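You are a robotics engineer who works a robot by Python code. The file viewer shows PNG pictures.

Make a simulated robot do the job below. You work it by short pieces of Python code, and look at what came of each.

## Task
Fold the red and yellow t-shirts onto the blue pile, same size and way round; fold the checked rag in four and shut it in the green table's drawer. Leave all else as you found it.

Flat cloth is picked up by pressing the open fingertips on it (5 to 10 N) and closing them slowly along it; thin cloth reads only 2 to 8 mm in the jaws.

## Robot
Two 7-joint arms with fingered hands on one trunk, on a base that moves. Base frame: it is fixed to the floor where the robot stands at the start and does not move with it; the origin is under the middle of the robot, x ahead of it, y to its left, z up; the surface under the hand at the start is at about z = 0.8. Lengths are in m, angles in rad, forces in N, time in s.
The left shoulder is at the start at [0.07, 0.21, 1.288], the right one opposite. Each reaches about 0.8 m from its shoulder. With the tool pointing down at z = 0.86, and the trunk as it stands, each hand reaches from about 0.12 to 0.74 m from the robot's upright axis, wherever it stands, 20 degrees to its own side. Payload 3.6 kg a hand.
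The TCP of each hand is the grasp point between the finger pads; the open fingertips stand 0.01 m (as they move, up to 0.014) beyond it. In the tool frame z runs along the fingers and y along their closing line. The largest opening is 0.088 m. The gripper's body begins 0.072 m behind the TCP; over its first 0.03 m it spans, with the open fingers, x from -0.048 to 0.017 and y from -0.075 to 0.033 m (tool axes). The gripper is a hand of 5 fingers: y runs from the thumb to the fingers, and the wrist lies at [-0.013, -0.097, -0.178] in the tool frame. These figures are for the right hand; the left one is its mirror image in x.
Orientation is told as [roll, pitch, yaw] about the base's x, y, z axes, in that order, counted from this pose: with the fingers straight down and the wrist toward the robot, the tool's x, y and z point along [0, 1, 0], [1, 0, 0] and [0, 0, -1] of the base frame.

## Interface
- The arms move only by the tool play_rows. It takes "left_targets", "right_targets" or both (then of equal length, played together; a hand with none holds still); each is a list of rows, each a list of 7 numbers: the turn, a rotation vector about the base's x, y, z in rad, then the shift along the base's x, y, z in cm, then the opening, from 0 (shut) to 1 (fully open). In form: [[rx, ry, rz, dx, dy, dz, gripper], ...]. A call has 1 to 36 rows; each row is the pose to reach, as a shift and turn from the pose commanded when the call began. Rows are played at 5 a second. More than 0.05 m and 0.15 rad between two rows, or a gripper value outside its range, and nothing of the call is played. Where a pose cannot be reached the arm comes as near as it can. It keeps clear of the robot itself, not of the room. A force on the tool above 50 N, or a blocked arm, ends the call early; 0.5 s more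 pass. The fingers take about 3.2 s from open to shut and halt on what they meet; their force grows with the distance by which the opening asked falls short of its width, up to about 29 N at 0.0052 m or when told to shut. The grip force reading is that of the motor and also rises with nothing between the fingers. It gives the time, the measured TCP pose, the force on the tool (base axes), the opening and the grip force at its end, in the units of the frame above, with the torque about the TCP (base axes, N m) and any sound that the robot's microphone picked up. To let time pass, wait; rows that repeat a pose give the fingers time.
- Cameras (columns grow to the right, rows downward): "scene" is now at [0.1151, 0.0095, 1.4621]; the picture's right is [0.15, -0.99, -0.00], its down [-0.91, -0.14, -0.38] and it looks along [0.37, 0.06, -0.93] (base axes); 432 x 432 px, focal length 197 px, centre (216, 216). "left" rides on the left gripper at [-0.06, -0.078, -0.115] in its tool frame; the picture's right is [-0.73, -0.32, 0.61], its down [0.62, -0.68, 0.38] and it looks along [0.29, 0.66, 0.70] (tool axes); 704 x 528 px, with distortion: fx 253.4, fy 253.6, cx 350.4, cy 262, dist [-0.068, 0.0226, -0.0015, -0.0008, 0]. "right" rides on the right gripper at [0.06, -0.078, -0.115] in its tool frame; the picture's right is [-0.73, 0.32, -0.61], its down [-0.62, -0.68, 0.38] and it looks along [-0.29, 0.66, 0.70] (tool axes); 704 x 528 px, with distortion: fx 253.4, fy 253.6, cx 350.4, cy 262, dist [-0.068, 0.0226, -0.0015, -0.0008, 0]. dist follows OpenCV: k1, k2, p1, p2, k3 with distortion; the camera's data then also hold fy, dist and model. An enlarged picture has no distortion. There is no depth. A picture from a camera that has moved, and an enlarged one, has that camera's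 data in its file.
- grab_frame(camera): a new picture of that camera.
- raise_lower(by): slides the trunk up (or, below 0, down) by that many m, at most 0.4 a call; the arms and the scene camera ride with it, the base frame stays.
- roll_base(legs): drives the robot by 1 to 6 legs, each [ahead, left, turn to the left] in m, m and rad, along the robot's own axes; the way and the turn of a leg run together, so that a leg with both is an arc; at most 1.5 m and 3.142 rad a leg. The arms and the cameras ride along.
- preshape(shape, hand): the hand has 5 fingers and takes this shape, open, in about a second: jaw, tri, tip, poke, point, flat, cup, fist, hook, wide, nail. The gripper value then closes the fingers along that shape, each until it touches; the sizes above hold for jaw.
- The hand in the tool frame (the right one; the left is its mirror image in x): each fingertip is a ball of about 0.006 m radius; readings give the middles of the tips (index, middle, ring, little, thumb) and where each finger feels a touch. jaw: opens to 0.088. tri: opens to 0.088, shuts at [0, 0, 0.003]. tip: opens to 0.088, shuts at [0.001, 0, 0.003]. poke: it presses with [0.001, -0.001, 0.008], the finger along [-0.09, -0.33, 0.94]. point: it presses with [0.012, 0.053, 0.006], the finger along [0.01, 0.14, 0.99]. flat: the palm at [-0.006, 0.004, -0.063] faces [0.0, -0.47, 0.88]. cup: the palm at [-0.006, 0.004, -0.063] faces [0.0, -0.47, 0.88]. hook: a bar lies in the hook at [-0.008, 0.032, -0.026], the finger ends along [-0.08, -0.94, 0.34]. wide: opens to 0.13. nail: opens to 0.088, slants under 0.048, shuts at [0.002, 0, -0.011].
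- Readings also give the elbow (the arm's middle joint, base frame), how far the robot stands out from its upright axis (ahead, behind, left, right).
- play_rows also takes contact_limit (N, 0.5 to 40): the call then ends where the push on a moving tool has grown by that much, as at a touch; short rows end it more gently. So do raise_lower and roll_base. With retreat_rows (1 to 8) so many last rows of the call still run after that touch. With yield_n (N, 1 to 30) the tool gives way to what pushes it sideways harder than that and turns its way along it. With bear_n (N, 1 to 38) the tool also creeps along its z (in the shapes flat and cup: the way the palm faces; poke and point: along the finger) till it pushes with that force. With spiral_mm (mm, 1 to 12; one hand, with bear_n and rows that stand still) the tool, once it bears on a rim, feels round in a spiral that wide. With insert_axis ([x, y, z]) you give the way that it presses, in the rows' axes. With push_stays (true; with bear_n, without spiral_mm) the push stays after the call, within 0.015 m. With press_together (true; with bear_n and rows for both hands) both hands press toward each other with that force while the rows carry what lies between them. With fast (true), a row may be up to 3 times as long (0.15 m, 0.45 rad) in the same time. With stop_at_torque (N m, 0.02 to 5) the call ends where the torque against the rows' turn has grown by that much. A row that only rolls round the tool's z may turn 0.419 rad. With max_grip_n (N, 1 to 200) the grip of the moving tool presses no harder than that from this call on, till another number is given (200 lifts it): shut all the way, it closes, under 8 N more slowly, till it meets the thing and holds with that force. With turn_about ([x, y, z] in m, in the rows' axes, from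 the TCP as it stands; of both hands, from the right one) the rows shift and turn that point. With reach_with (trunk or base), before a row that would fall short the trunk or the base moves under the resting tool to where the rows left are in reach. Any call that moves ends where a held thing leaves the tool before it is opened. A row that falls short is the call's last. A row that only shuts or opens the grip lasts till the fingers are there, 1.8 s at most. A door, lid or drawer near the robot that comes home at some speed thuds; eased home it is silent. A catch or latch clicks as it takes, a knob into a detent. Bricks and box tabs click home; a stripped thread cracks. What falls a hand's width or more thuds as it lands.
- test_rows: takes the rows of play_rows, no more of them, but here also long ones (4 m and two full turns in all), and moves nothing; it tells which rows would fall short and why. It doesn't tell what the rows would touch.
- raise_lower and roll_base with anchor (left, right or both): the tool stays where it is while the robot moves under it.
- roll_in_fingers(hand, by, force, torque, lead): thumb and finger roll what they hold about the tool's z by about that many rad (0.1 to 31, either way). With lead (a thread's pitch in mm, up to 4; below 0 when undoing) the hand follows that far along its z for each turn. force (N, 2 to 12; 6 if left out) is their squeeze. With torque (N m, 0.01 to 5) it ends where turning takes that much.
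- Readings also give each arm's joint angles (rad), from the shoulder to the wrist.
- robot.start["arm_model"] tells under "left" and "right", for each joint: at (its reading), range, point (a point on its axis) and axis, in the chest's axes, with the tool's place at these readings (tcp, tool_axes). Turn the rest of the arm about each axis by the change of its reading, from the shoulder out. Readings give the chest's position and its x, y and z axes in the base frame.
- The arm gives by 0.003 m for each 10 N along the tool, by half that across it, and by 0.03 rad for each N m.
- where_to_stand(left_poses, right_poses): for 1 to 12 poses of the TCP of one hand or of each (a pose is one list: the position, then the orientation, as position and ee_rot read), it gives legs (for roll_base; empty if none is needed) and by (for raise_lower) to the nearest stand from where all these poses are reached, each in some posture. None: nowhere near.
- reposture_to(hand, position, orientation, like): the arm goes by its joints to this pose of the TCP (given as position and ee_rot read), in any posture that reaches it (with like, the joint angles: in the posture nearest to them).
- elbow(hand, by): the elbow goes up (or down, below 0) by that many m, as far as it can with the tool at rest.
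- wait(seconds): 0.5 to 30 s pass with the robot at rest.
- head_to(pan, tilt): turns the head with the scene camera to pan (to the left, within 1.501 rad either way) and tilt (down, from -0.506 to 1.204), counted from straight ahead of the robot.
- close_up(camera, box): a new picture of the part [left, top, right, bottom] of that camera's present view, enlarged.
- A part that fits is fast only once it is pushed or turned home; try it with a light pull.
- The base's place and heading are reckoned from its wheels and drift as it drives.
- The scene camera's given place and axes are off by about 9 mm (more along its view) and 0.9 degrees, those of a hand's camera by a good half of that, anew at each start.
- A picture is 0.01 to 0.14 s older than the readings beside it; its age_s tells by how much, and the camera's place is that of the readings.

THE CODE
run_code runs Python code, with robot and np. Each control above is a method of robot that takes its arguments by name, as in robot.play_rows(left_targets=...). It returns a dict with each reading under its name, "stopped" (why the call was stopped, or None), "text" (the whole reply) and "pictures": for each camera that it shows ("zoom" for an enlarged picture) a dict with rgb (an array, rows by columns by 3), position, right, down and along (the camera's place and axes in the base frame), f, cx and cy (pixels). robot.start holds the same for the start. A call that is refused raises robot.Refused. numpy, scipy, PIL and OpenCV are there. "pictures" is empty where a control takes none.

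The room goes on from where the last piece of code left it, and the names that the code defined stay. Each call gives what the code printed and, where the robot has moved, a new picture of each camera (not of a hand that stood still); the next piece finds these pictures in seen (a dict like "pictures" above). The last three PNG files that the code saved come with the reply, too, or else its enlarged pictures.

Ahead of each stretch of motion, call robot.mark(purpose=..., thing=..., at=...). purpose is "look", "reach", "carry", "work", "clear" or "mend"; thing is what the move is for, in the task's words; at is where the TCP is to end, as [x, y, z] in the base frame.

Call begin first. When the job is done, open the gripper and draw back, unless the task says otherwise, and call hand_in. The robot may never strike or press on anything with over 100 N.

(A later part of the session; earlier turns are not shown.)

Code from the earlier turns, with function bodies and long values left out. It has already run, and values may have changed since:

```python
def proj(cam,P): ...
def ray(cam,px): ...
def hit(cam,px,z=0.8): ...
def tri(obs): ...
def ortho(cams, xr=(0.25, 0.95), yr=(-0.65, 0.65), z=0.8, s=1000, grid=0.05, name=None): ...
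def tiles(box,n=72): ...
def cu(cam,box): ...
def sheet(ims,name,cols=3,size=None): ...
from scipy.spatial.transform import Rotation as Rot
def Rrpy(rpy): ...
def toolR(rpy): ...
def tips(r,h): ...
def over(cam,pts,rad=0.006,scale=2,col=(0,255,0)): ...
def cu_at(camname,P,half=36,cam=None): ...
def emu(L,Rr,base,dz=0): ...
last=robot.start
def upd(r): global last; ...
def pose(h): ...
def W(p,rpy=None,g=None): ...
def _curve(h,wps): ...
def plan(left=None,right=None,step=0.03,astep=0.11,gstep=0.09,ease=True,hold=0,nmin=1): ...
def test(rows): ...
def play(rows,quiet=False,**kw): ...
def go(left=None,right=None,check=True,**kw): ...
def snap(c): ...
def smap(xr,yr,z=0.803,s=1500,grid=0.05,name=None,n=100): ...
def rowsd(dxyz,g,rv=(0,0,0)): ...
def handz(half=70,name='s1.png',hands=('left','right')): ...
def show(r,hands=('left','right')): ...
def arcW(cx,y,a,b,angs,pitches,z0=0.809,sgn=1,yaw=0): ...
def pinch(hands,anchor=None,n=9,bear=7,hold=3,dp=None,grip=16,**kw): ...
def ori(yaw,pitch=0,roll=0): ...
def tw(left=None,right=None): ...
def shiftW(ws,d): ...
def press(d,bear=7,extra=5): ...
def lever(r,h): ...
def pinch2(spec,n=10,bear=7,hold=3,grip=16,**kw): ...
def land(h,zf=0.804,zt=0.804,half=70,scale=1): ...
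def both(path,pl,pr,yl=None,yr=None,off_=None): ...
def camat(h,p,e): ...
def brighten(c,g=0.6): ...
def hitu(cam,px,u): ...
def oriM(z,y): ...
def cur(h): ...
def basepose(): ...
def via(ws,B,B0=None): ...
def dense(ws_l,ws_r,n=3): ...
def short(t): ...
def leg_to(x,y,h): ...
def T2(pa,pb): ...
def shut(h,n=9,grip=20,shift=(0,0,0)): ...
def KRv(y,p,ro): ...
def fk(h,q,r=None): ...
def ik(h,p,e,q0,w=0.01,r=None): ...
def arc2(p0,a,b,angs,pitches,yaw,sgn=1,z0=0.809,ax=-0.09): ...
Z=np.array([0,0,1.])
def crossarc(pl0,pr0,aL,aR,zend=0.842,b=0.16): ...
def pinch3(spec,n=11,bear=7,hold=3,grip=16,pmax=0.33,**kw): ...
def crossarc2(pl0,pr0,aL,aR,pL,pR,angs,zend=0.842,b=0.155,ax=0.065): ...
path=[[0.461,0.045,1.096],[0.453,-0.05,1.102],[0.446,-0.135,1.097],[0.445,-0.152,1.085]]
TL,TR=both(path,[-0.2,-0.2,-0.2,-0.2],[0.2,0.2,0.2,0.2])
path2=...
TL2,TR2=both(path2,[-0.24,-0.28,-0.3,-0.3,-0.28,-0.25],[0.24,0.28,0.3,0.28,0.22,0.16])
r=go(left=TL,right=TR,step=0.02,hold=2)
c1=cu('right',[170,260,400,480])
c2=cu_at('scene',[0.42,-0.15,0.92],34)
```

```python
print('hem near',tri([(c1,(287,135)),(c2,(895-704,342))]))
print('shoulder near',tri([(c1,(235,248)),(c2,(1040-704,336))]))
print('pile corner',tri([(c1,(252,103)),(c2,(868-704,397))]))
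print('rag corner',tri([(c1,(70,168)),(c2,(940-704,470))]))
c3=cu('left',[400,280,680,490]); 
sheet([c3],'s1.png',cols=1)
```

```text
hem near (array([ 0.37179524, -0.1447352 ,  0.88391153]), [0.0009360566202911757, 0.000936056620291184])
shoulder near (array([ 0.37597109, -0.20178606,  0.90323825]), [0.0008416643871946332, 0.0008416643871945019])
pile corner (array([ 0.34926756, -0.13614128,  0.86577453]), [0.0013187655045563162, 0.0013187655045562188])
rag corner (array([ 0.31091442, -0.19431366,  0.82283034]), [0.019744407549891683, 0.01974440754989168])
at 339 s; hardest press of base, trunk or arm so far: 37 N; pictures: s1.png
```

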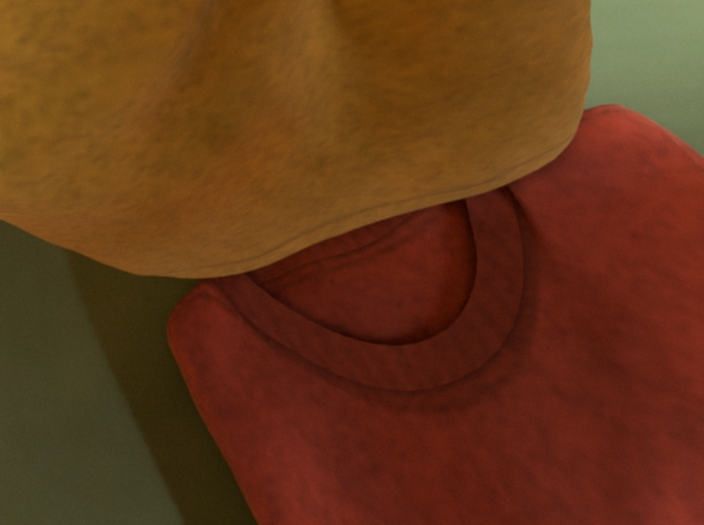

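```python
path2=[[0.441,-0.147,1.056],[0.445,-0.118,1.03],[0.450,-0.078,0.99],[0.456,-0.03,0.945],[0.461,0.003,0.91],[0.464,0.02,0.892]]
TL2,TR2=both(path2,[-0.22,-0.26,-0.3,-0.3,-0.28,-0.25],[0.22,0.26,0.3,0.28,0.22,0.16])
r=go(left=TL2,right=TR2,step=0.018)
smap((0.3,0.7),(-0.25,0.15),z=0.875,name='m.png',s=2200)
handz(130)
```

```text
t 342.6 stopped None
  left [0.5249, 0.0104, 0.8918] [0.002, -0.248, -1.653] F [0.5, -0.8, 0.0] Tq [0.04, 0.13, -0.1] w 0.0095 g 16.1 elb [0.404, 0.386, 1.135]
    tips [[-0.0032, 0.0109, 0.0023], [0.0087, 0.01, 0.0038], [0.0234, 0.0062, 0.0017], [0.0363, 0.0069, -0.0096], [0.0, -0.0078, 0.0001]]
  right [0.4024, 0.0285, 0.892] [0.004, 0.166, 1.485] F [0.9, 0.5, -0.1] Tq [-0.13, 0.04, 0.03] w 0.0068 g 15.8 elb [0.298, -0.287, 1.192]
    tips [[0.0043, 0.0108, 0.0037], [-0.0099, 0.0093, 0.0036], [-0.0247, 0.0069, 0.0007], [-0.0363, 0.0058, -0.0102], [0.0014, -0.0058, 0.0002]]
  | hardest press of base, trunk or arm so far: 37 N
  | stops so far: 1
at 343 s; hardest press of base, trunk or arm so far: 37 N; pictures: scene, right, left, m.png, s1.png
```

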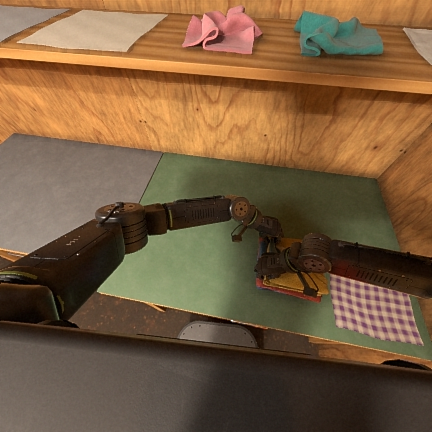

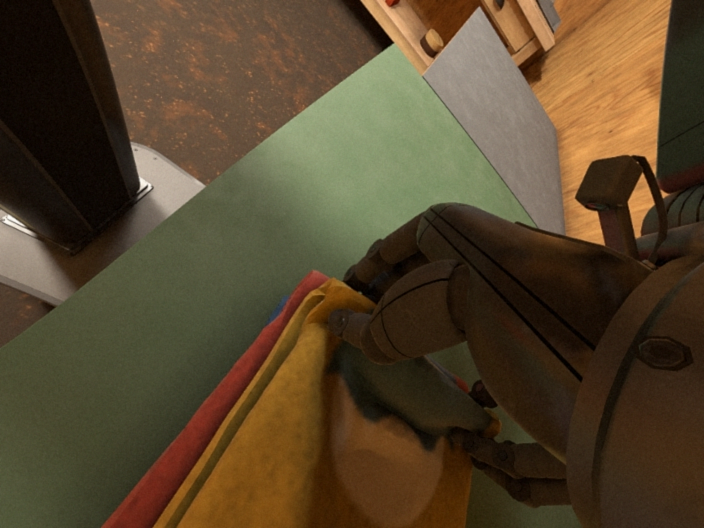

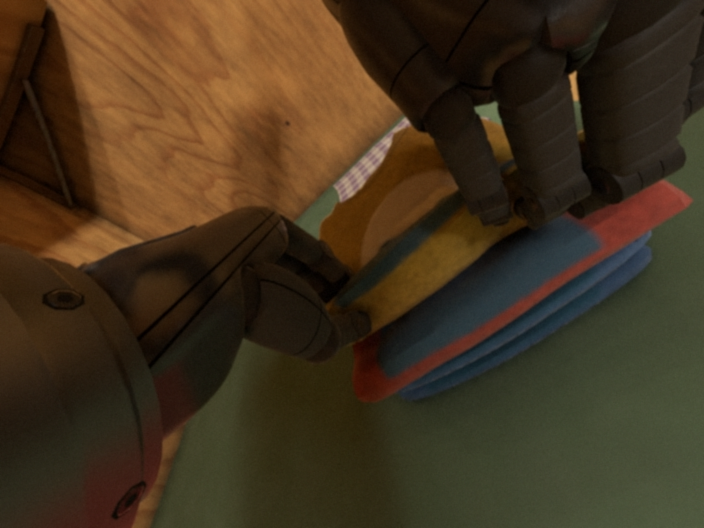

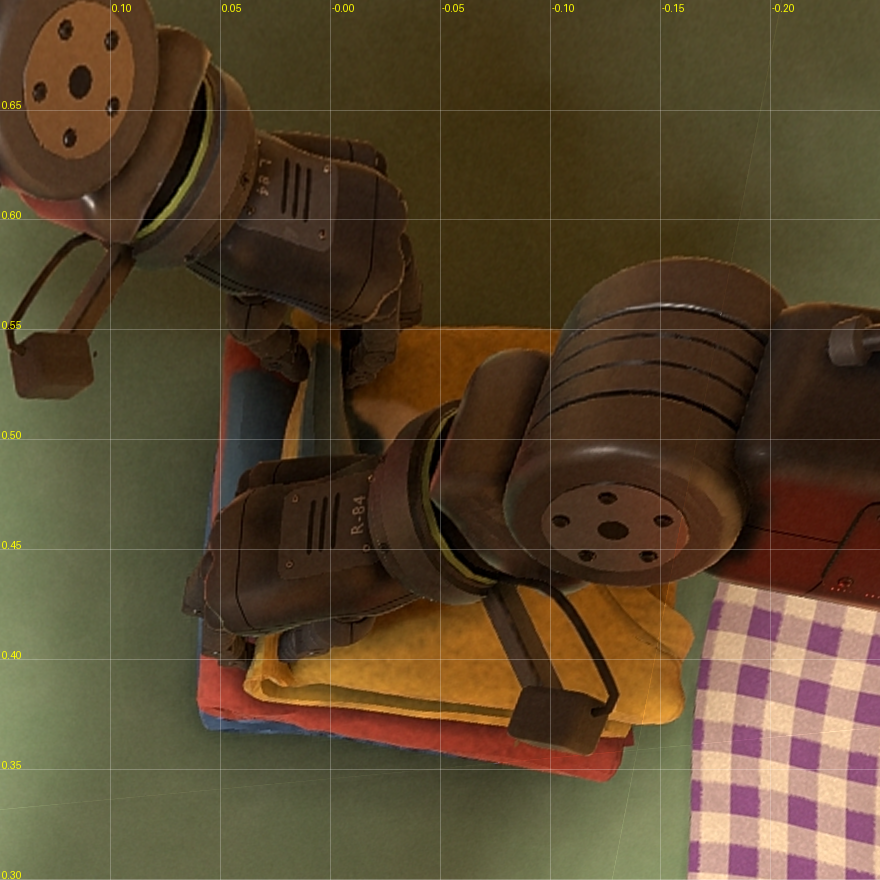

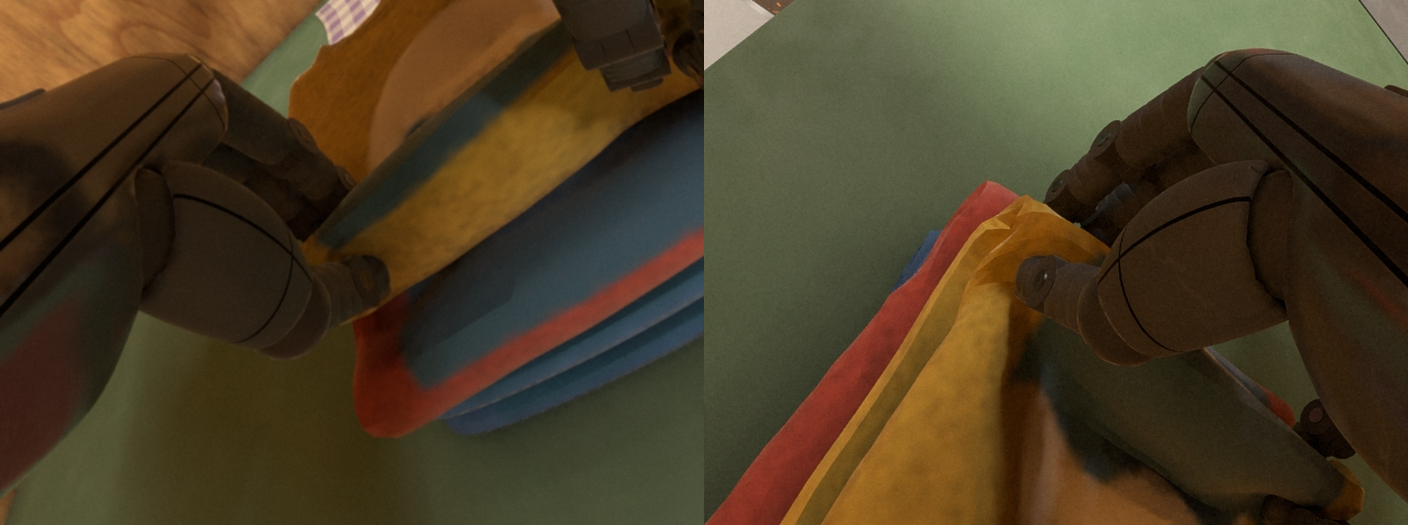

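```python
pl=pose('left')[0]; pr=pose('right')[0]
e=np.array([np.sin(0.105),np.cos(0.105),0])
L1=[W(pl+0.005*e-0.003*Z,ori(-1.65,-0.25),0.16),W(pl+0.017*e+0.0*Z,ori(-1.65,-0.23),0.30),W(pl+0.04*e+0.01*Z,ori(-1.65,-0.2),0.42),W(pl+0.07*e+0.04*Z,ori(-1.6,-0.16),0.42)]
R1=[W(pr+0.004*e-0.003*Z,ori(1.485,0.15),0.16),W(pr+0.015*e+0.0*Z,ori(1.485,0.13),0.30),W(pr+0.038*e+0.01*Z,ori(1.485,0.1),0.42),W(pr+0.068*e+0.04*Z,ori(1.43,0.08),0.42)]
robot.mark(purpose='clear',thing='yellow t-shirt',at=L1[-1][0].round(3).tolist())
r=go(left=L1,right=R1,step=0.014,gstep=0.05)
smap((0.22,0.66),(-0.52,0.12),z=0.803,name='m.png',s=2000)
handz(150)
```

```text
t 346.0 stopped None
  left [0.5321, 0.0806, 0.932] [-0.004, -0.162, -1.597] F [0.5, -0.7, 0.0] Tq [0.06, 0.07, -0.05] w 0.0354 g 0.0 elb [0.417, 0.455, 1.173]
    tips [[-0.0051, 0.0243, 0.0039], [0.0091, 0.024, 0.0024], [0.0225, 0.0244, 0.0002], [0.0366, 0.0256, -0.0107], [-0.0002, -0.025, 0.0029]]
  right [0.4099, 0.0966, 0.932] [0.0, 0.073, 1.426] F [0.4, 0.2, -0.8] Tq [0.03, 0.05, -0.01] w 0.035 g 0.1 elb [0.321, -0.261, 1.175]
    tips [[0.0038, 0.024, 0.003], [-0.0082, 0.0241, 0.0024], [-0.0241, 0.0248, -0.0003], [-0.0366, 0.0261, -0.0101], [0.0001, -0.0239, 0.0025]]
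  | hardest press of base, trunk or arm so far: 37 N
  | stops so far: 1
at 346 s; hardest press of base, trunk or arm so far: 37 N; pictures: scene, right, left, m.png, s1.png
```

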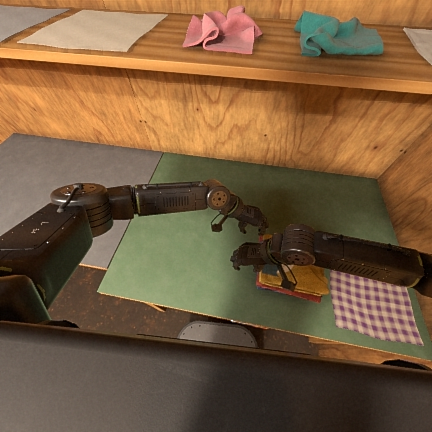

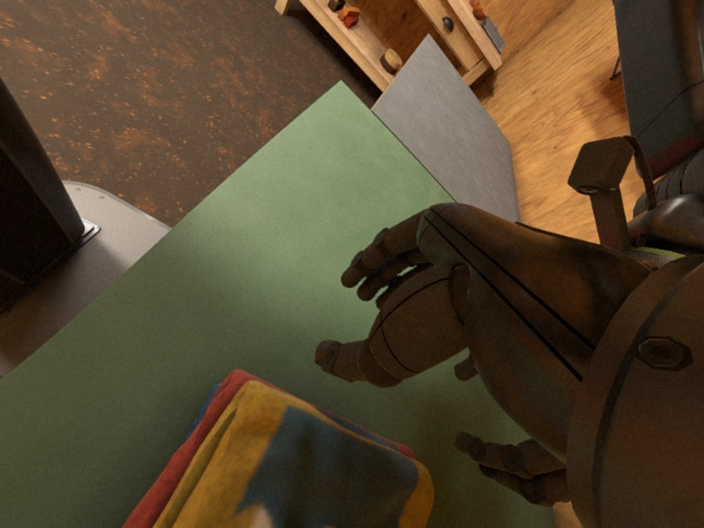

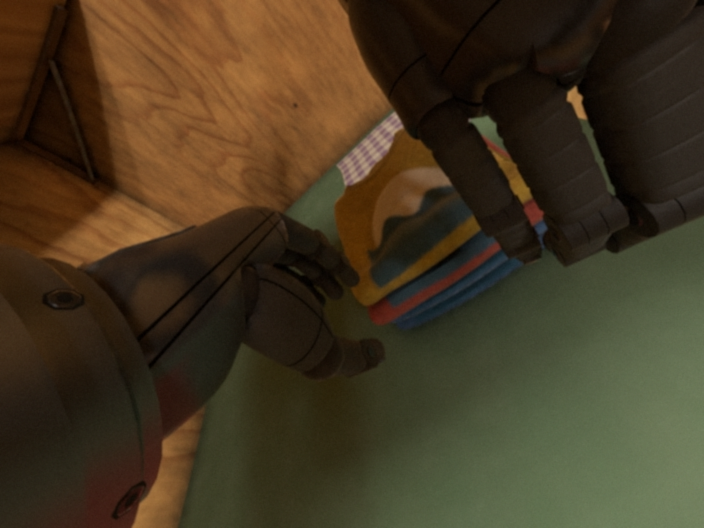

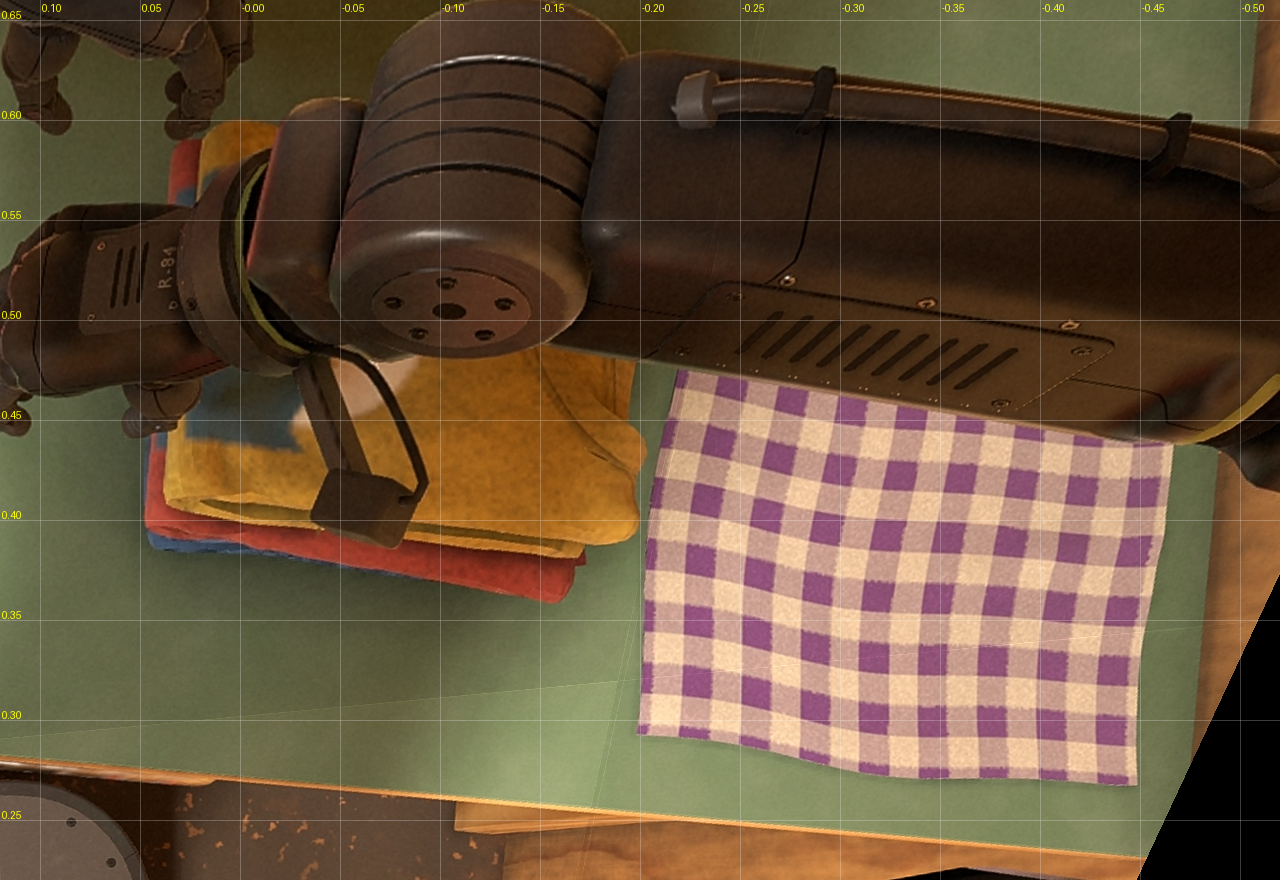

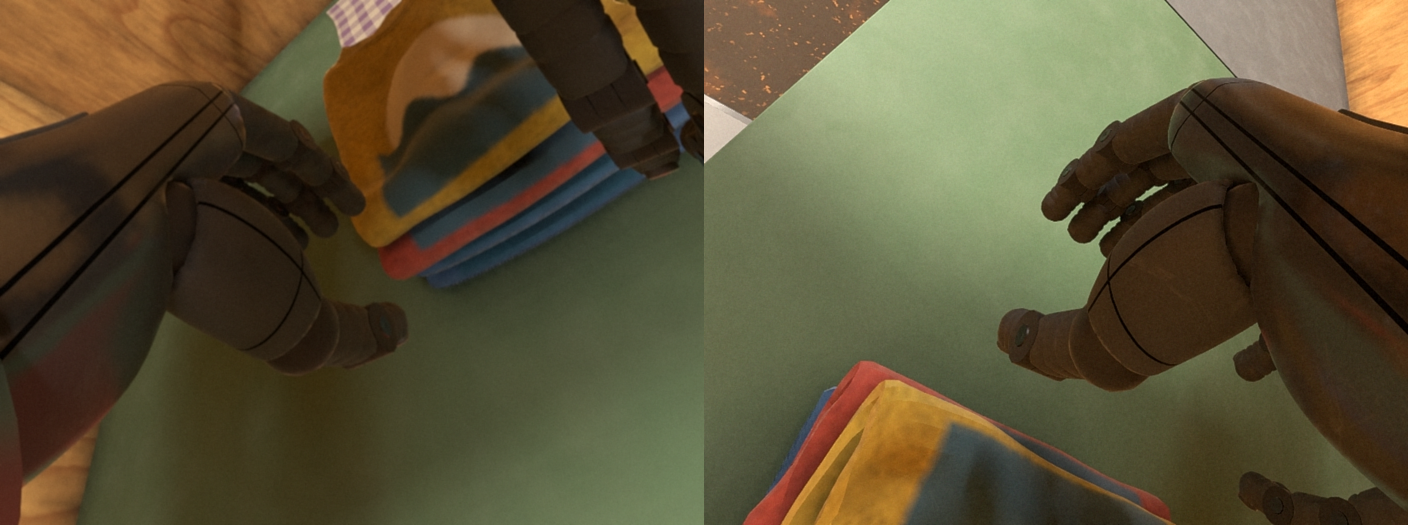

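```python
def ragpath(yl=-1.75,yr=-1.55):
    gl=np.array([0.517,-0.25,0.811]); gr=np.array([0.314,-0.222,0.811])
    e=np.array([-np.sin(0.11),-np.cos(0.11),0])
    st=[(-0.0,0.14,-0.1),(0.0,0.025,-0.05),(0.005,0.0,-0.05),(0.015,0.0,-0.2),(0.012,0.06,-0.15),(0.015,0.12,-0.05),(0.06,0.11,0.1),(0.10,0.065,0.2),(0.125,0.012,0.28),(0.16,0.02,0.12),(0.16,0.07,0.0)]
    return [W(gl+e*s+Z*h,ori(yl,p),0.35) for s,h,p in st],[W(gr+e*s+Z*h,ori(yr,p),0.35) for s,h,p in st]
RL,RR=ragpath()
b=basepose()
for B in [(0.09,0.08,-1.15,b[3]),(0.09,0.08,-1.15,1.27),(0.11,0.07,-1.1,b[3]),(0.12,0.06,-1.2,b[3]),(0.09,0.05,-1.25,b[3]),(0.09,0.10,-1.0,b[3]),(0.12,0.10,-1.0,1.27)]:
    print(np.round(B,3),short(tw(via(RL,B),via(RR,B))))
```

```text
[ 0.09   0.08  -1.15   1.323] right hand would fall short: row 4, 5 (row 4: the arm would meet the robot's body; short by 0.004 m and 0.07 rad
[ 0.09  0.08 -1.15  1.27] right hand would fall short: row 4, 5 (row 4: joint 2, 6 at its end (1 is at the shoulder); short by 0.004 m and 0.07 rad
[ 0.11   0.07  -1.1    1.323] right hand would fall short: row 4, 5 (row 4: joint 3, 6 at its end (1 is at the shoulder); short by 0.004 m and 0.07 rad
[ 0.12   0.06  -1.2    1.323] right hand would fall short: row 1, 2, 4, 5, 6 (row 1: joint 2, 6 at its end (1 is at the shoulder); short by 0.009 m and 0.105 rad
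[ 0.09   0.05  -1.25   1.323] right hand would fall short: row 1, 2, 3, 4, 5, 6 (row 1: joint 2, 6 at its end (1 is at the shoulder); short by 0.026 m and 0.227 rad
[ 0.09   0.1   -1.     1.323] left hand would fall short: row 9, 10 (row 9: the arm is stretched; short by 0.016 m and 0.017 rad
[ 0.12  0.1  -1.    1.27] right hand would fall short: row 4 (row 4: joint 3, 6 at its end (1 is at the shoulder); short by 0.004 m and 0.07 rad
at 346 s; hardest press of base, trunk or arm so far: 37 N; pictures: scene
```

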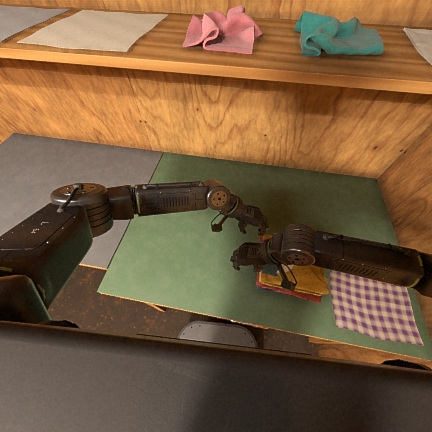

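```python
for yr in (-1.35,-1.45):
  RL,RR=ragpath(-1.75,yr)
  for B in [(0.09,0.08,-1.15,b[3]),(0.09,0.09,-1.08,b[3]),(0.10,0.10,-1.1,1.27),(0.10,0.12,-1.1,1.27),(0.10,0.11,-1.15,b[3]),(0.12,0.12,-1.15,b[3])]:
    print(yr,np.round(B,3),short(tw(via(RL,B),via(RR,B))))
```

```text
-1.35 [ 0.09   0.08  -1.15   1.323] every row is in reach
-1.35 [ 0.09   0.09  -1.08   1.323] every row is in reach
-1.35 [ 0.1   0.1  -1.1   1.27] every row is in reach
-1.35 [ 0.1   0.12 -1.1   1.27] every row is in reach
-1.35 [ 0.1    0.11  -1.15   1.323] every row is in reach
-1.35 [ 0.12   0.12  -1.15   1.323] every row is in reach
-1.45 [ 0.09   0.08  -1.15   1.323] right hand would fall short: row 5 (row 5: the arm would meet the robot's body; short by 0.056 m and 0.035 rad
-1.45 [ 0.09   0.09  -1.08   1.323] every row is in reach
-1.45 [ 0.1   0.1  -1.1   1.27] every row is in reach
-1.45 [ 0.1   0.12 -1.1   1.27] every row is in reach
-1.45 [ 0.1    0.11  -1.15   1.323] every row is in reach
-1.45 [ 0.12   0.12  -1.15   1.323] every row is in reach
at 346 s; hardest press of base, trunk or arm so far: 37 N; pictures: scene
```

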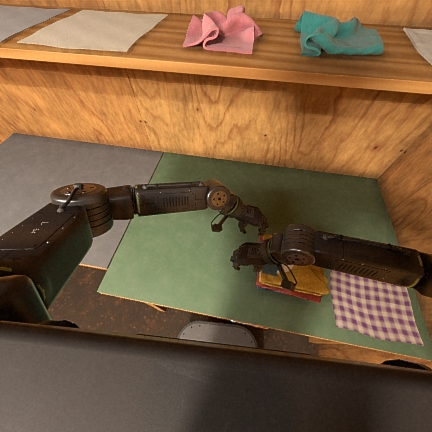

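```python
RL,RR=ragpath(-1.75,-1.4)
for cz in (b[3],1.28):
  B=(0.11,0.115,-1.12,cz)
  print(cz,short(tw(via(RL,B),via(RR,B))))
  for dd in ([0.03,0,0],[-0.03,0,0],[0,0.03,0],[0,-0.03,0]):
    l=[RL[0],W(RL[2][0]+dd,ori(-1.75,-0.25))]; r_=[RR[0],W(RR[2][0]+dd,ori(-1.4,-0.25))]
    print('   ',dd,short(tw(via(l,B),via(r_,B))))
  print('   far',short(tw(via(RL[:-2]+[W(RL[-2][0]+[0,-0.025,0],RL[-2][1])],B),via(RR[:-1],B))))
B=(0.11,0.115,-1.12,b[3])
print(via([RL[0]],B),via([RR[0]],B))
```

```text
1.3227 every row is in reach
    [0.03, 0, 0] every row is in reach
    [-0.03, 0, 0] right hand would fall short: row 2 (row 2: joint 3, 6 at its end (1 is at the shoulder); short by 0.061 m and 0.07 rad
    [0, 0.03, 0] right hand would fall short: row 2 (row 2: joint 2, 3, 6 at its end (1 is at the shoulder); short by 0.06 m and 0.07 rad
    [0, -0.03, 0] every row is in reach
   far left hand would fall short: row 10 (row 10: the arm is stretched; short by 0.052 m and 0.14 rad
1.28 every row is in reach
    [0.03, 0, 0] every row is in reach
    [-0.03, 0, 0] right hand would fall short: row 2 (row 2: joint 3, 6 at its end (1 is at the shoulder); short by 0.047 m and 0.052 rad
    [0, 0.03, 0] right hand would fall short: row 2 (row 2: joint 2, 3, 6 at its end (1 is at the shoulder); short by 0.046 m and 0.052 rad
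    [0, -0.03, 0] every row is in reach
   far left hand would fall short: row 10 (row 10: the arm is stretched; short by 0.005 m and 0.017 rad
[(array([0.5977942 , 0.36827792, 0.951     ]), array([ 5.55111512e-17, -1.00000000e-01, -6.36000000e-01]), 0.35)] [(array([0.48312678, 0.19844158, 0.951     ]), array([ 0.   , -0.1  , -0.286]), 0.35)]
at 346 s; hardest press of base, trunk or arm so far: 37 N; pictures: scene
```

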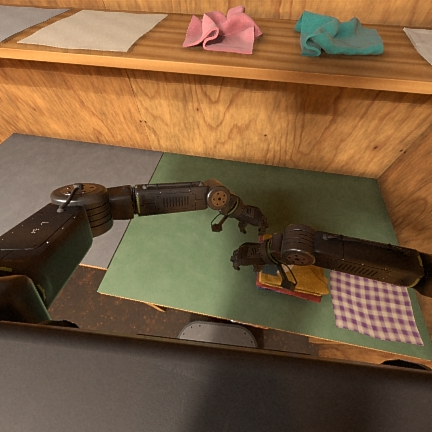

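```python
RL,RR=ragpath(-1.75,-1.33)
B=(0.11,0.115,-1.12,b[3])
wl=via([W([0.517,-0.262,0.955],ori(-1.75,-0.05),0.37)],B); wr=via([W([0.314,-0.232,0.955],ori(-1.33,-0.05),0.37)],B)
robot.mark(purpose='reach',thing='checked rag',at=[0.517,-0.25,0.832])
r=go(left=wl,right=wr,step=0.035,astep=0.135)
print(r['stands out'])
smap((0.28,0.66),(-0.28,0.12),z=0.88,name='m.png',s=2200)
```

```text
t 350.2 stopped None
  left [0.6085, 0.3629, 0.9557] [0.0, -0.047, -0.641] F [-0.5, 0.0, -0.5] Tq [-0.04, -0.06, 0.03] w 0.0323 g 0.1 elb [0.322, 0.618, 1.227]
    tips [[-0.0053, 0.0215, 0.0037], [0.0094, 0.0219, 0.0031], [0.0224, 0.0236, -0.0002], [0.0359, 0.0236, -0.0096], [0.0001, -0.0241, 0.0029]]
  right [0.4921, 0.1939, 0.9554] [-0.005, -0.049, -0.215] F [0.3, 0.4, -0.2] Tq [-0.03, 0.0, -0.06] w 0.0333 g 0.1 elb [0.463, -0.006, 1.318]
    tips [[0.0058, 0.0223, 0.0039], [-0.0083, 0.0223, 0.0026], [-0.0231, 0.0236, 0.0001], [-0.0361, 0.0237, -0.0099], [0.0001, -0.0239, 0.0025]]
  | hardest press of base, trunk or arm so far: 37 N
  | stops so far: 1
[0.58, 0.27, 0.52, 0.27]
at 350 s; hardest press of base, trunk or arm so far: 37 N; pictures: scene, right, left, m.png
```

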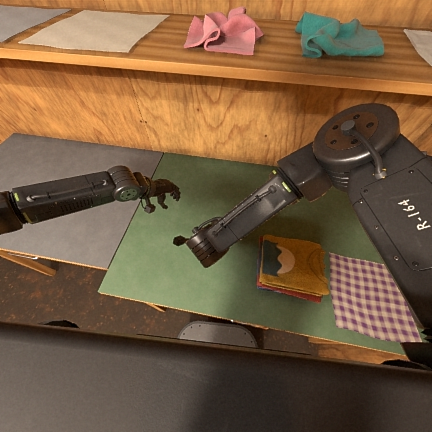

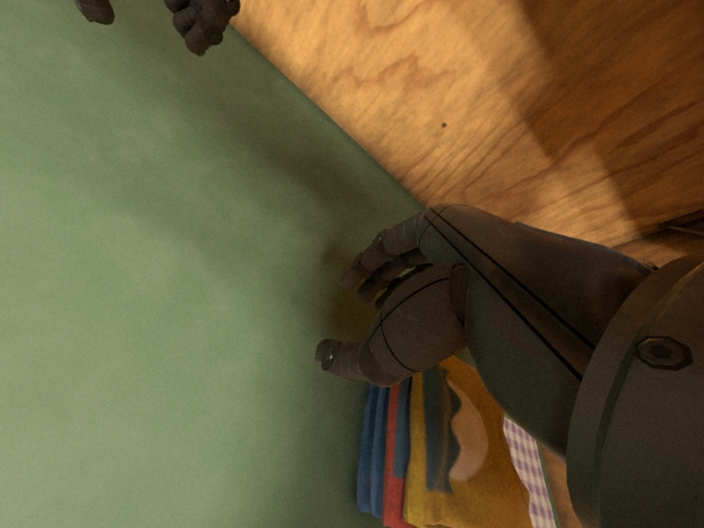

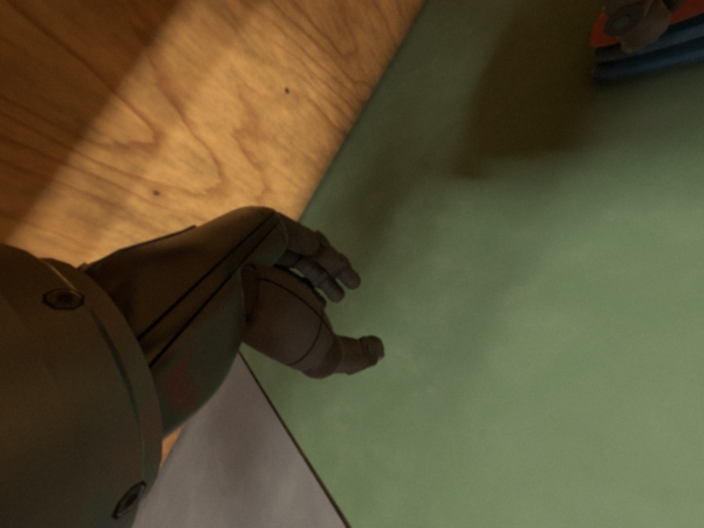

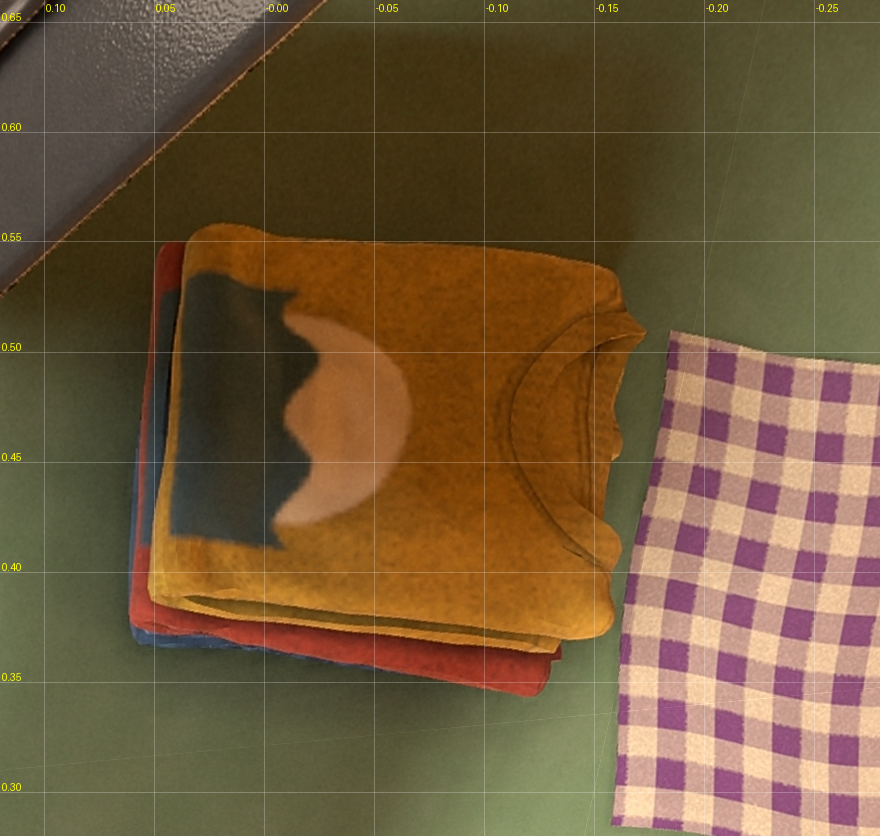

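```python
b=basepose()
def leg_arc(x,y,h):
    # constant-twist leg that ends at (x,y,h)
    b=basepose(); th=h-b[2]; d=Rot.from_euler('z',-b[2]).apply([x-b[0],y-b[1],0])[:2]
    if abs(th)<1e-6: return [float(d[0]),float(d[1]),0.0]
    V=np.array([[np.sin(th),-(1-np.cos(th))],[1-np.cos(th),np.sin(th)]])/th
    v=np.linalg.solve(V,d); return [round(float(v[0]),4),round(float(v[1]),4),round(float(th),4)]
print(leg_arc(0.11,0.115,-1.12),leg_to(0.11,0.115,-1.12))
r=robot.roll_base(legs=[leg_arc(0.11,0.115,-1.12)]); upd(r); show(r,('left','right')); print(basepose(),r['stands out'])
```

```text
[0.0448, -0.0328, -1.114] [0.0448, -0.0328, -1.114]
t 353.8 stopped None
  left [0.5135, -0.2662, 0.9554] [0.0, -0.047, -1.759] F [0.7, -0.8, -0.8] Tq [0.04, 0.09, -0.06] w 0.0323 g 0.1 elb [0.618, 0.103, 1.227]
    tips [[-0.0053, 0.0215, 0.0037], [0.0094, 0.0219, 0.0031], [0.0224, 0.0236, -0.0002], [0.0359, 0.0236, -0.0096], [0.0001, -0.0241, 0.0029]]
  right [0.311, -0.2348, 0.955] [-0.005, -0.049, -1.333] F [0.6, 0.0, -0.4] Tq [0.0, 0.05, -0.05] w 0.0333 g 0.1 elb [0.118, -0.296, 1.317]
    tips [[0.0058, 0.0223, 0.0039], [-0.0083, 0.0223, 0.0026], [-0.0231, 0.0236, 0.0001], [-0.0361, 0.0237, -0.0099], [0.0001, -0.0239, 0.0025]]
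  | hardest press of base, trunk or arm so far: 37 N
  | stops so far: 1
[ 0.1101  0.1185 -1.125   1.3245] [0.58, 0.27, 0.52, 0.27]
at 354 s; hardest press of base, trunk or arm so far: 37 N; pictures: scene, right, left
```

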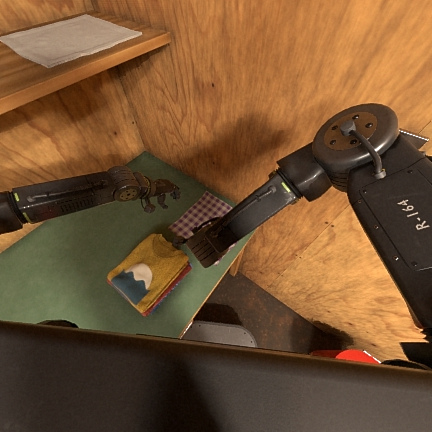

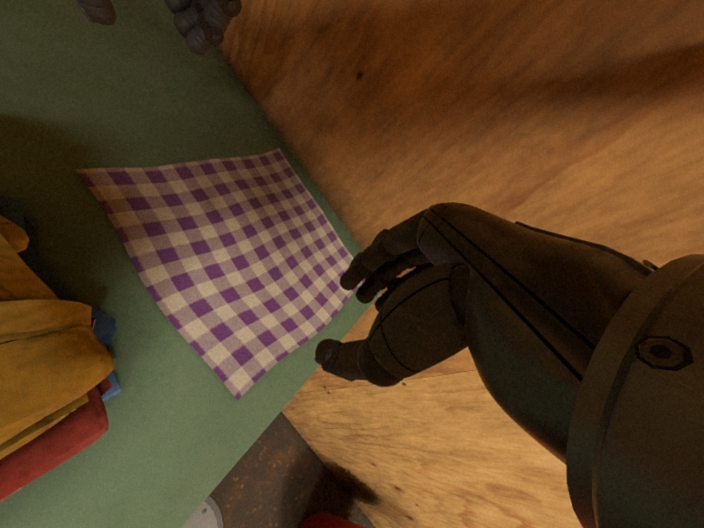

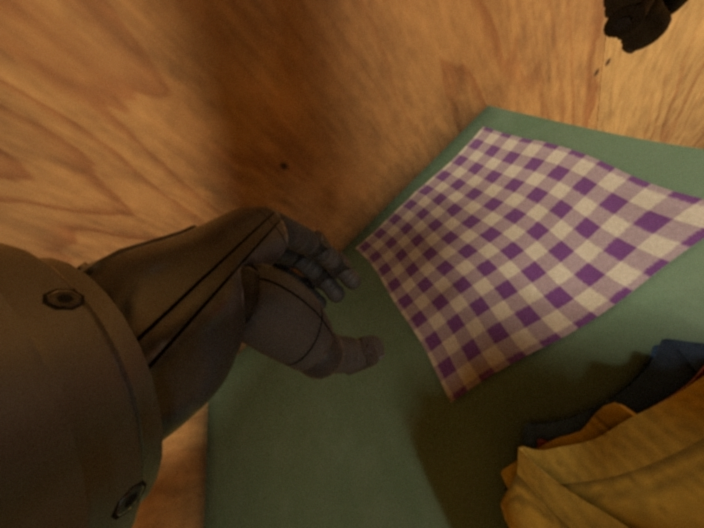

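```python
sl,sr,ss=seen['left'],seen['right'],seen['scene']
print('FL',hit(sl,(453,401),0.801).round(4),hit(sr,(77,170),0.801).round(4),tri([(sl,(453,401)),(sr,(77,170))]))
print('NL',hit(sr,(237,399),0.801).round(4))
print('FR',hit(sl,(357,247),0.801).round(4),hit(sr,(280,150),0.801).round(4))
print('NR',hit(sl,(484,127),0.801).round(4))
print('table corner',hit(sl,(490,106),0.8).round(4))
print('wall',hit(sl,(380,213),0.8).round(4),hit(sr,(255,112),0.8).round(4))
print('yellow far tip',hit(sl,(519,448),0.88).round(4),'near shoulder',hit(sr,(114,365),0.88).round(4))
print('red thing',hit(ss,(350,352),0.3).round(3),hit(sr,(335,515),0.3).round(3),tri([(ss,(350,350)),(sr,(335,514))]))
c1=cu('scene',[280,300,400,400]); c2=cu('right',[250,420,420,528]); sheet([c1,c2],'s1.png',cols=2)
```

```text
FL [ 0.5379 -0.231   0.801 ] [ 0.5425 -0.2301  0.801 ] (array([ 0.53586852, -0.22812522,  0.80986005]), [0.001004174805688448, 0.0010041748056884496])
NL [ 0.292  -0.1967  0.801 ]
FR [ 0.5079 -0.4779  0.801 ] [ 0.511  -0.4784  0.801 ]
NR [ 0.2611 -0.445   0.801 ]
table corner [ 0.2255 -0.4657  0.8   ]
wall [ 0.4433 -0.4921  0.8   ] [ 0.5881 -0.4927  0.8   ]
yellow far tip [ 0.5045 -0.176   0.88  ] near shoulder [ 0.3714 -0.1504  0.88  ]
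red thing [-0.429 -0.313  0.3  ] [-0.248 -0.267  0.3  ] (array([-0.62400267, -0.3913792 , -0.14566932]), [0.050467405752088364, 0.050467405752088336])
at 354 s; hardest press of base, trunk or arm so far: 37 N; pictures: s1.png
```

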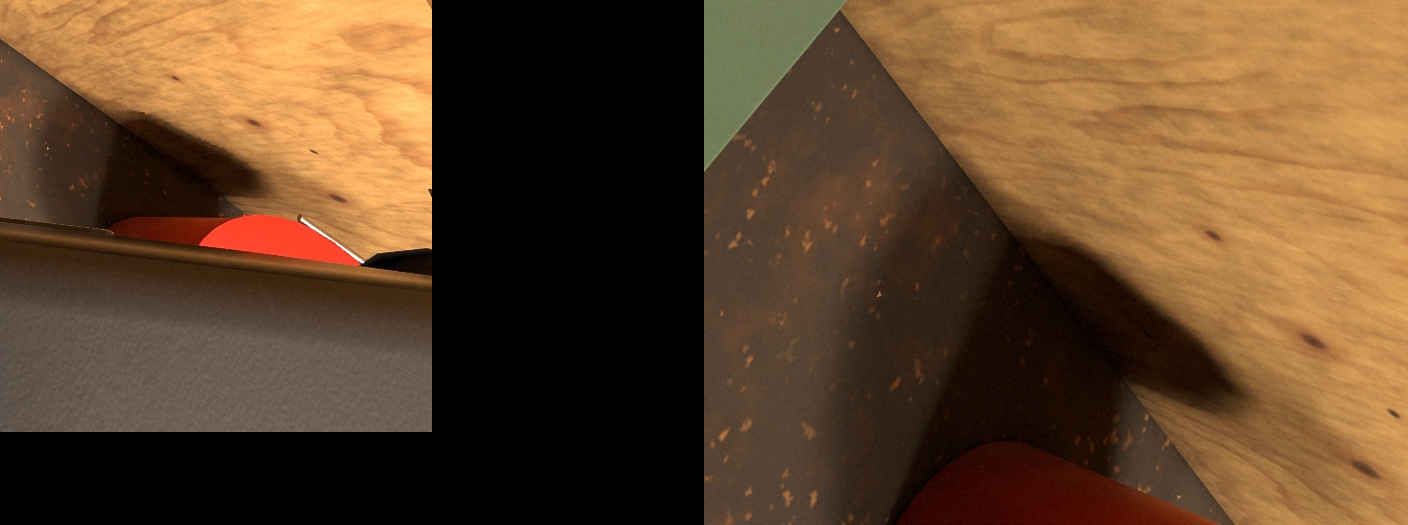

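```python
r=robot.raise_lower(by=-0.04); upd(r)
wl=[W([0.515,-0.252,0.87],ori(-1.75,-0.05),0.35),W([0.516,-0.245,0.83],ori(-1.75,-0.05),0.35)]
wr=[W([0.311,-0.222,0.87],ori(-1.33,-0.05),0.35),W([0.311,-0.2155,0.83],ori(-1.33,-0.05),0.35)]
r=go(left=wl,right=wr,step=0.025)
print(r['stands out'],r['right_joint angles'],basepose())
sheet([land('left',0.802,0.801,half=80),land('right',0.802,0.801,half=80)],'s1.png',cols=2)
print(tips(last,'left').round(4),tips(last,'right').round(4))
```

```text
t 356.7 stopped None
  left [0.516, -0.2443, 0.8293] [0.0, -0.051, -1.752] F [0.0, -0.4, -0.1] Tq [0.05, -0.01, 0.0] w 0.0306 g 0.0 elb [0.603, 0.106, 1.151]
    tips [[-0.0049, 0.0203, 0.0036], [0.0096, 0.021, 0.0035], [0.0232, 0.0217, -0.0002], [0.0359, 0.0236, -0.0096], [0.0001, -0.0241, 0.0029]]
  right [0.3113, -0.2149, 0.8294] [0.0, -0.045, -1.333] F [0.8, -0.2, -0.1] Tq [0.04, 0.07, -0.07] w 0.0313 g 0.0 elb [0.124, -0.277, 1.197]
    tips [[0.0053, 0.0213, 0.0034], [-0.0093, 0.0209, 0.0033], [-0.0234, 0.0217, 0.0002], [-0.0361, 0.0237, -0.0099], [-0.0008, -0.0224, 0.0021]]
  | hardest press of base, trunk or arm so far: 37 N
  | stops so far: 1
[0.56, 0.27, 0.51, 0.27] [1.344, -0.112, -2.356, 1.717, 0.632, -1.408, 2.506] [ 0.1101  0.1185 -1.123   1.2847]
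[[ 0.5075 -0.2635  0.8267]
 [ 0.5216 -0.2668  0.8269]
 [ 0.5349 -0.2698  0.8306]
 [ 0.5472 -0.2735  0.8401]
 [ 0.5204 -0.2208  0.8252]] [[ 0.3215 -0.2345  0.827 ]
 [ 0.3072 -0.2375  0.827 ]
 [ 0.2937 -0.2415  0.8302]
 [ 0.2817 -0.246   0.8404]
 [ 0.3053 -0.1934  0.8263]]
at 357 s; hardest press of base, trunk or arm so far: 37 N; pictures: scene, right, left, s1.png
```

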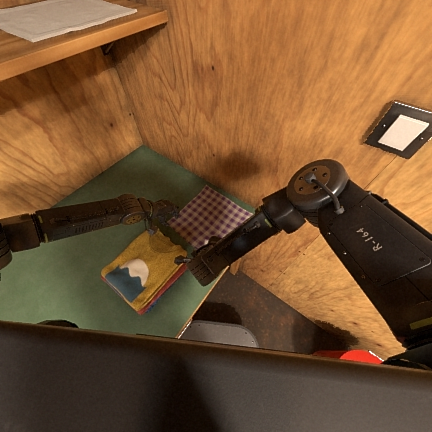

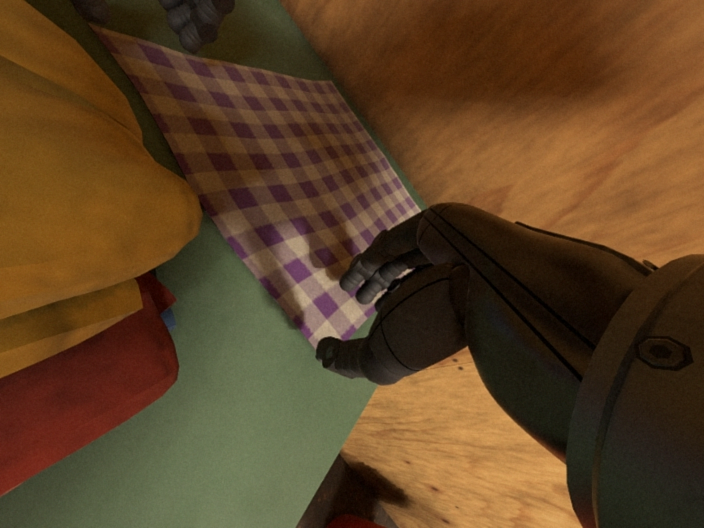

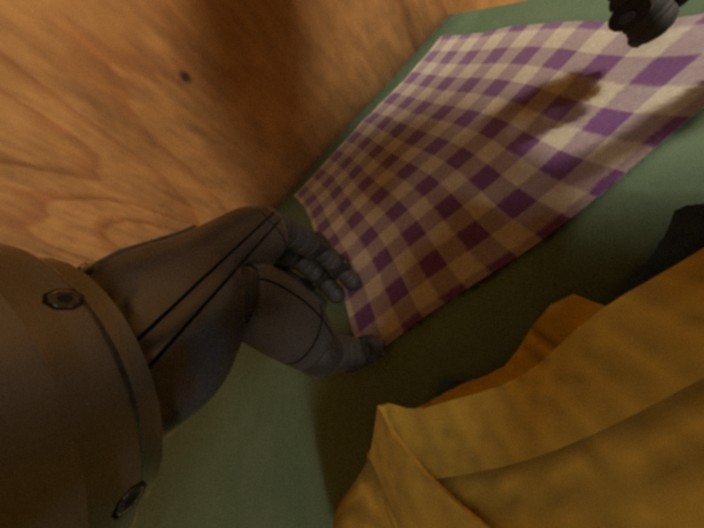

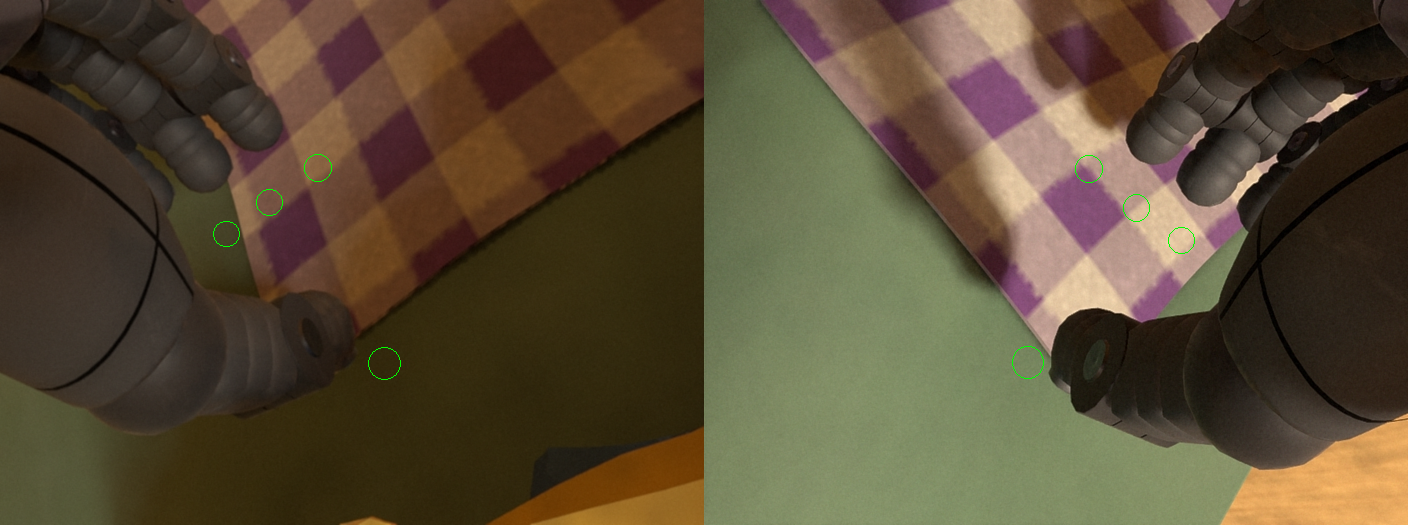

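```python
print('switch',[ (ss0:=seen['scene'])['position']+ray(ss0,(403,130))[1]*t for t in (0.55,0.6)] if isinstance(ray(seen['scene'],(403,130)),tuple) else [np.round(np.array(seen['scene']['position'])+ray(seen['scene'],(403,130))*t,3) for t in (0.55,0.6,0.65)])
print([ (j['range']) for j in robot.start['arm_model']['right']['joints']] if isinstance(robot.start['arm_model']['right'],dict) and 'joints' in robot.start['arm_model']['right'] else robot.start['arm_model']['right'])
robot.mark(purpose='reach',thing='checked rag',at=[0.512,-0.255,0.81])
r=press({'left':[-0.003,-0.002,-0.016],'right':[0.0,0.0005,-0.016]},extra=4)
print(lever(r,'left'),lever(r,'right'))
print(tips(last,'left').round(4),tips(last,'right').round(4))
handz(70)
```

```text
switch [array([ 0.044, -0.479,  1.24 ]), array([ 0.032, -0.523,  1.219]), array([ 0.02 , -0.567,  1.198])]
{'at': [0.95574, 0.83497, -1.48266, 1.97816, 0.40247, -1.1959, 1.35246], 'range': [[-1.15192, 2.96706], [-0.40143, 2.56563], [-2.56563, 2.56563], [0.03491, 2.51327], [-2.86234, 2.86234], [-1.41372, 1.41372], [-3.00197, 3.00197]], 'point': [[0.0669, -0.1424, 0.0003], [0.0669, -0.2103, 0.0003], [0.1175, -0.2785, -0.0352], [0.2545, -0.4182, -0.1284], [0.3124, -0.3458, -0.1587], [0.3884, -0.166, -0.1925], [0.4216, -0.1661, -0.2363]], 'axis': [[0.0, -1.0, 0.0], [-0.575, 0.0, -0.8182], [0.5492, -0.7412, -0.386], [0.5194, -0.0591, 0.8525], [0.3835, 0.9076, -0.1707], [0.777, -0.2172, 0.5909], [0.605, -0.0019, -0.7962]], 'slides': [False, False, False, False, False, False, False], 'tcp': [0.486, -0.1538, -0.3699], 'tool_axes': [[0.0017, 1.0, -0.0012], [1.0, -0.0017, 0.004], [0.004, -0.0012, -1.0]]}
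t 358.7 stopped None
  left [0.513, -0.247, 0.8115] [0.002, -0.047, -1.752] F [1.45, 0.93, 10.43] Tq [0.27, 0.07, -0.08] w 0.0296 g 0.2 elb [0.597, 0.097, 1.14]
    tips [[-0.0049, 0.0203, 0.0036], [0.0096, 0.021, 0.0035], [0.0232, 0.0217, -0.0002], [0.0359, 0.0236, -0.0096], [0.0001, -0.0241, 0.0029]]
  right [0.3112, -0.2144, 0.8111] [0.002, -0.042, -1.333] F [-0.53, 0.13, 10.88] Tq [0.19, 0.07, 0.0] w 0.0303 g 0.0 elb [0.122, -0.272, 1.182]
    tips [[0.0053, 0.0213, 0.0034], [-0.0093, 0.0209, 0.0033], [-0.0234, 0.0217, 0.0002], [-0.0361, 0.0237, -0.0099], [-0.0019, -0.0223, 0.0033]]
  | left_touch: [-, -, -, -, [-0.0027, -0.026, 0.0102]]
  | right_touch: [-, -, -, -, [0.0019, -0.0254, 0.0096]]
  | hardest press of base, trunk or arm so far: 37 N
  | stops so far: 1
(0.25281517749944504, 0.024239230824491375) (0.20114415249755227, 0.01848751401631914)
[[ 0.5045 -0.2662  0.8088]
 [ 0.5186 -0.2695  0.809 ]
 [ 0.5319 -0.2725  0.8128]
 [ 0.5441 -0.2762  0.8223]
 [ 0.5174 -0.2235  0.8075]] [[ 0.3214 -0.234   0.8086]
 [ 0.3071 -0.237   0.8087]
 [ 0.2936 -0.241   0.8118]
 [ 0.2816 -0.2455  0.8219]
 [ 0.3041 -0.1933  0.8069]]
at 359 s; hardest press of base, trunk or arm so far: 37 N; pictures: scene, right, left, s1.png
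```

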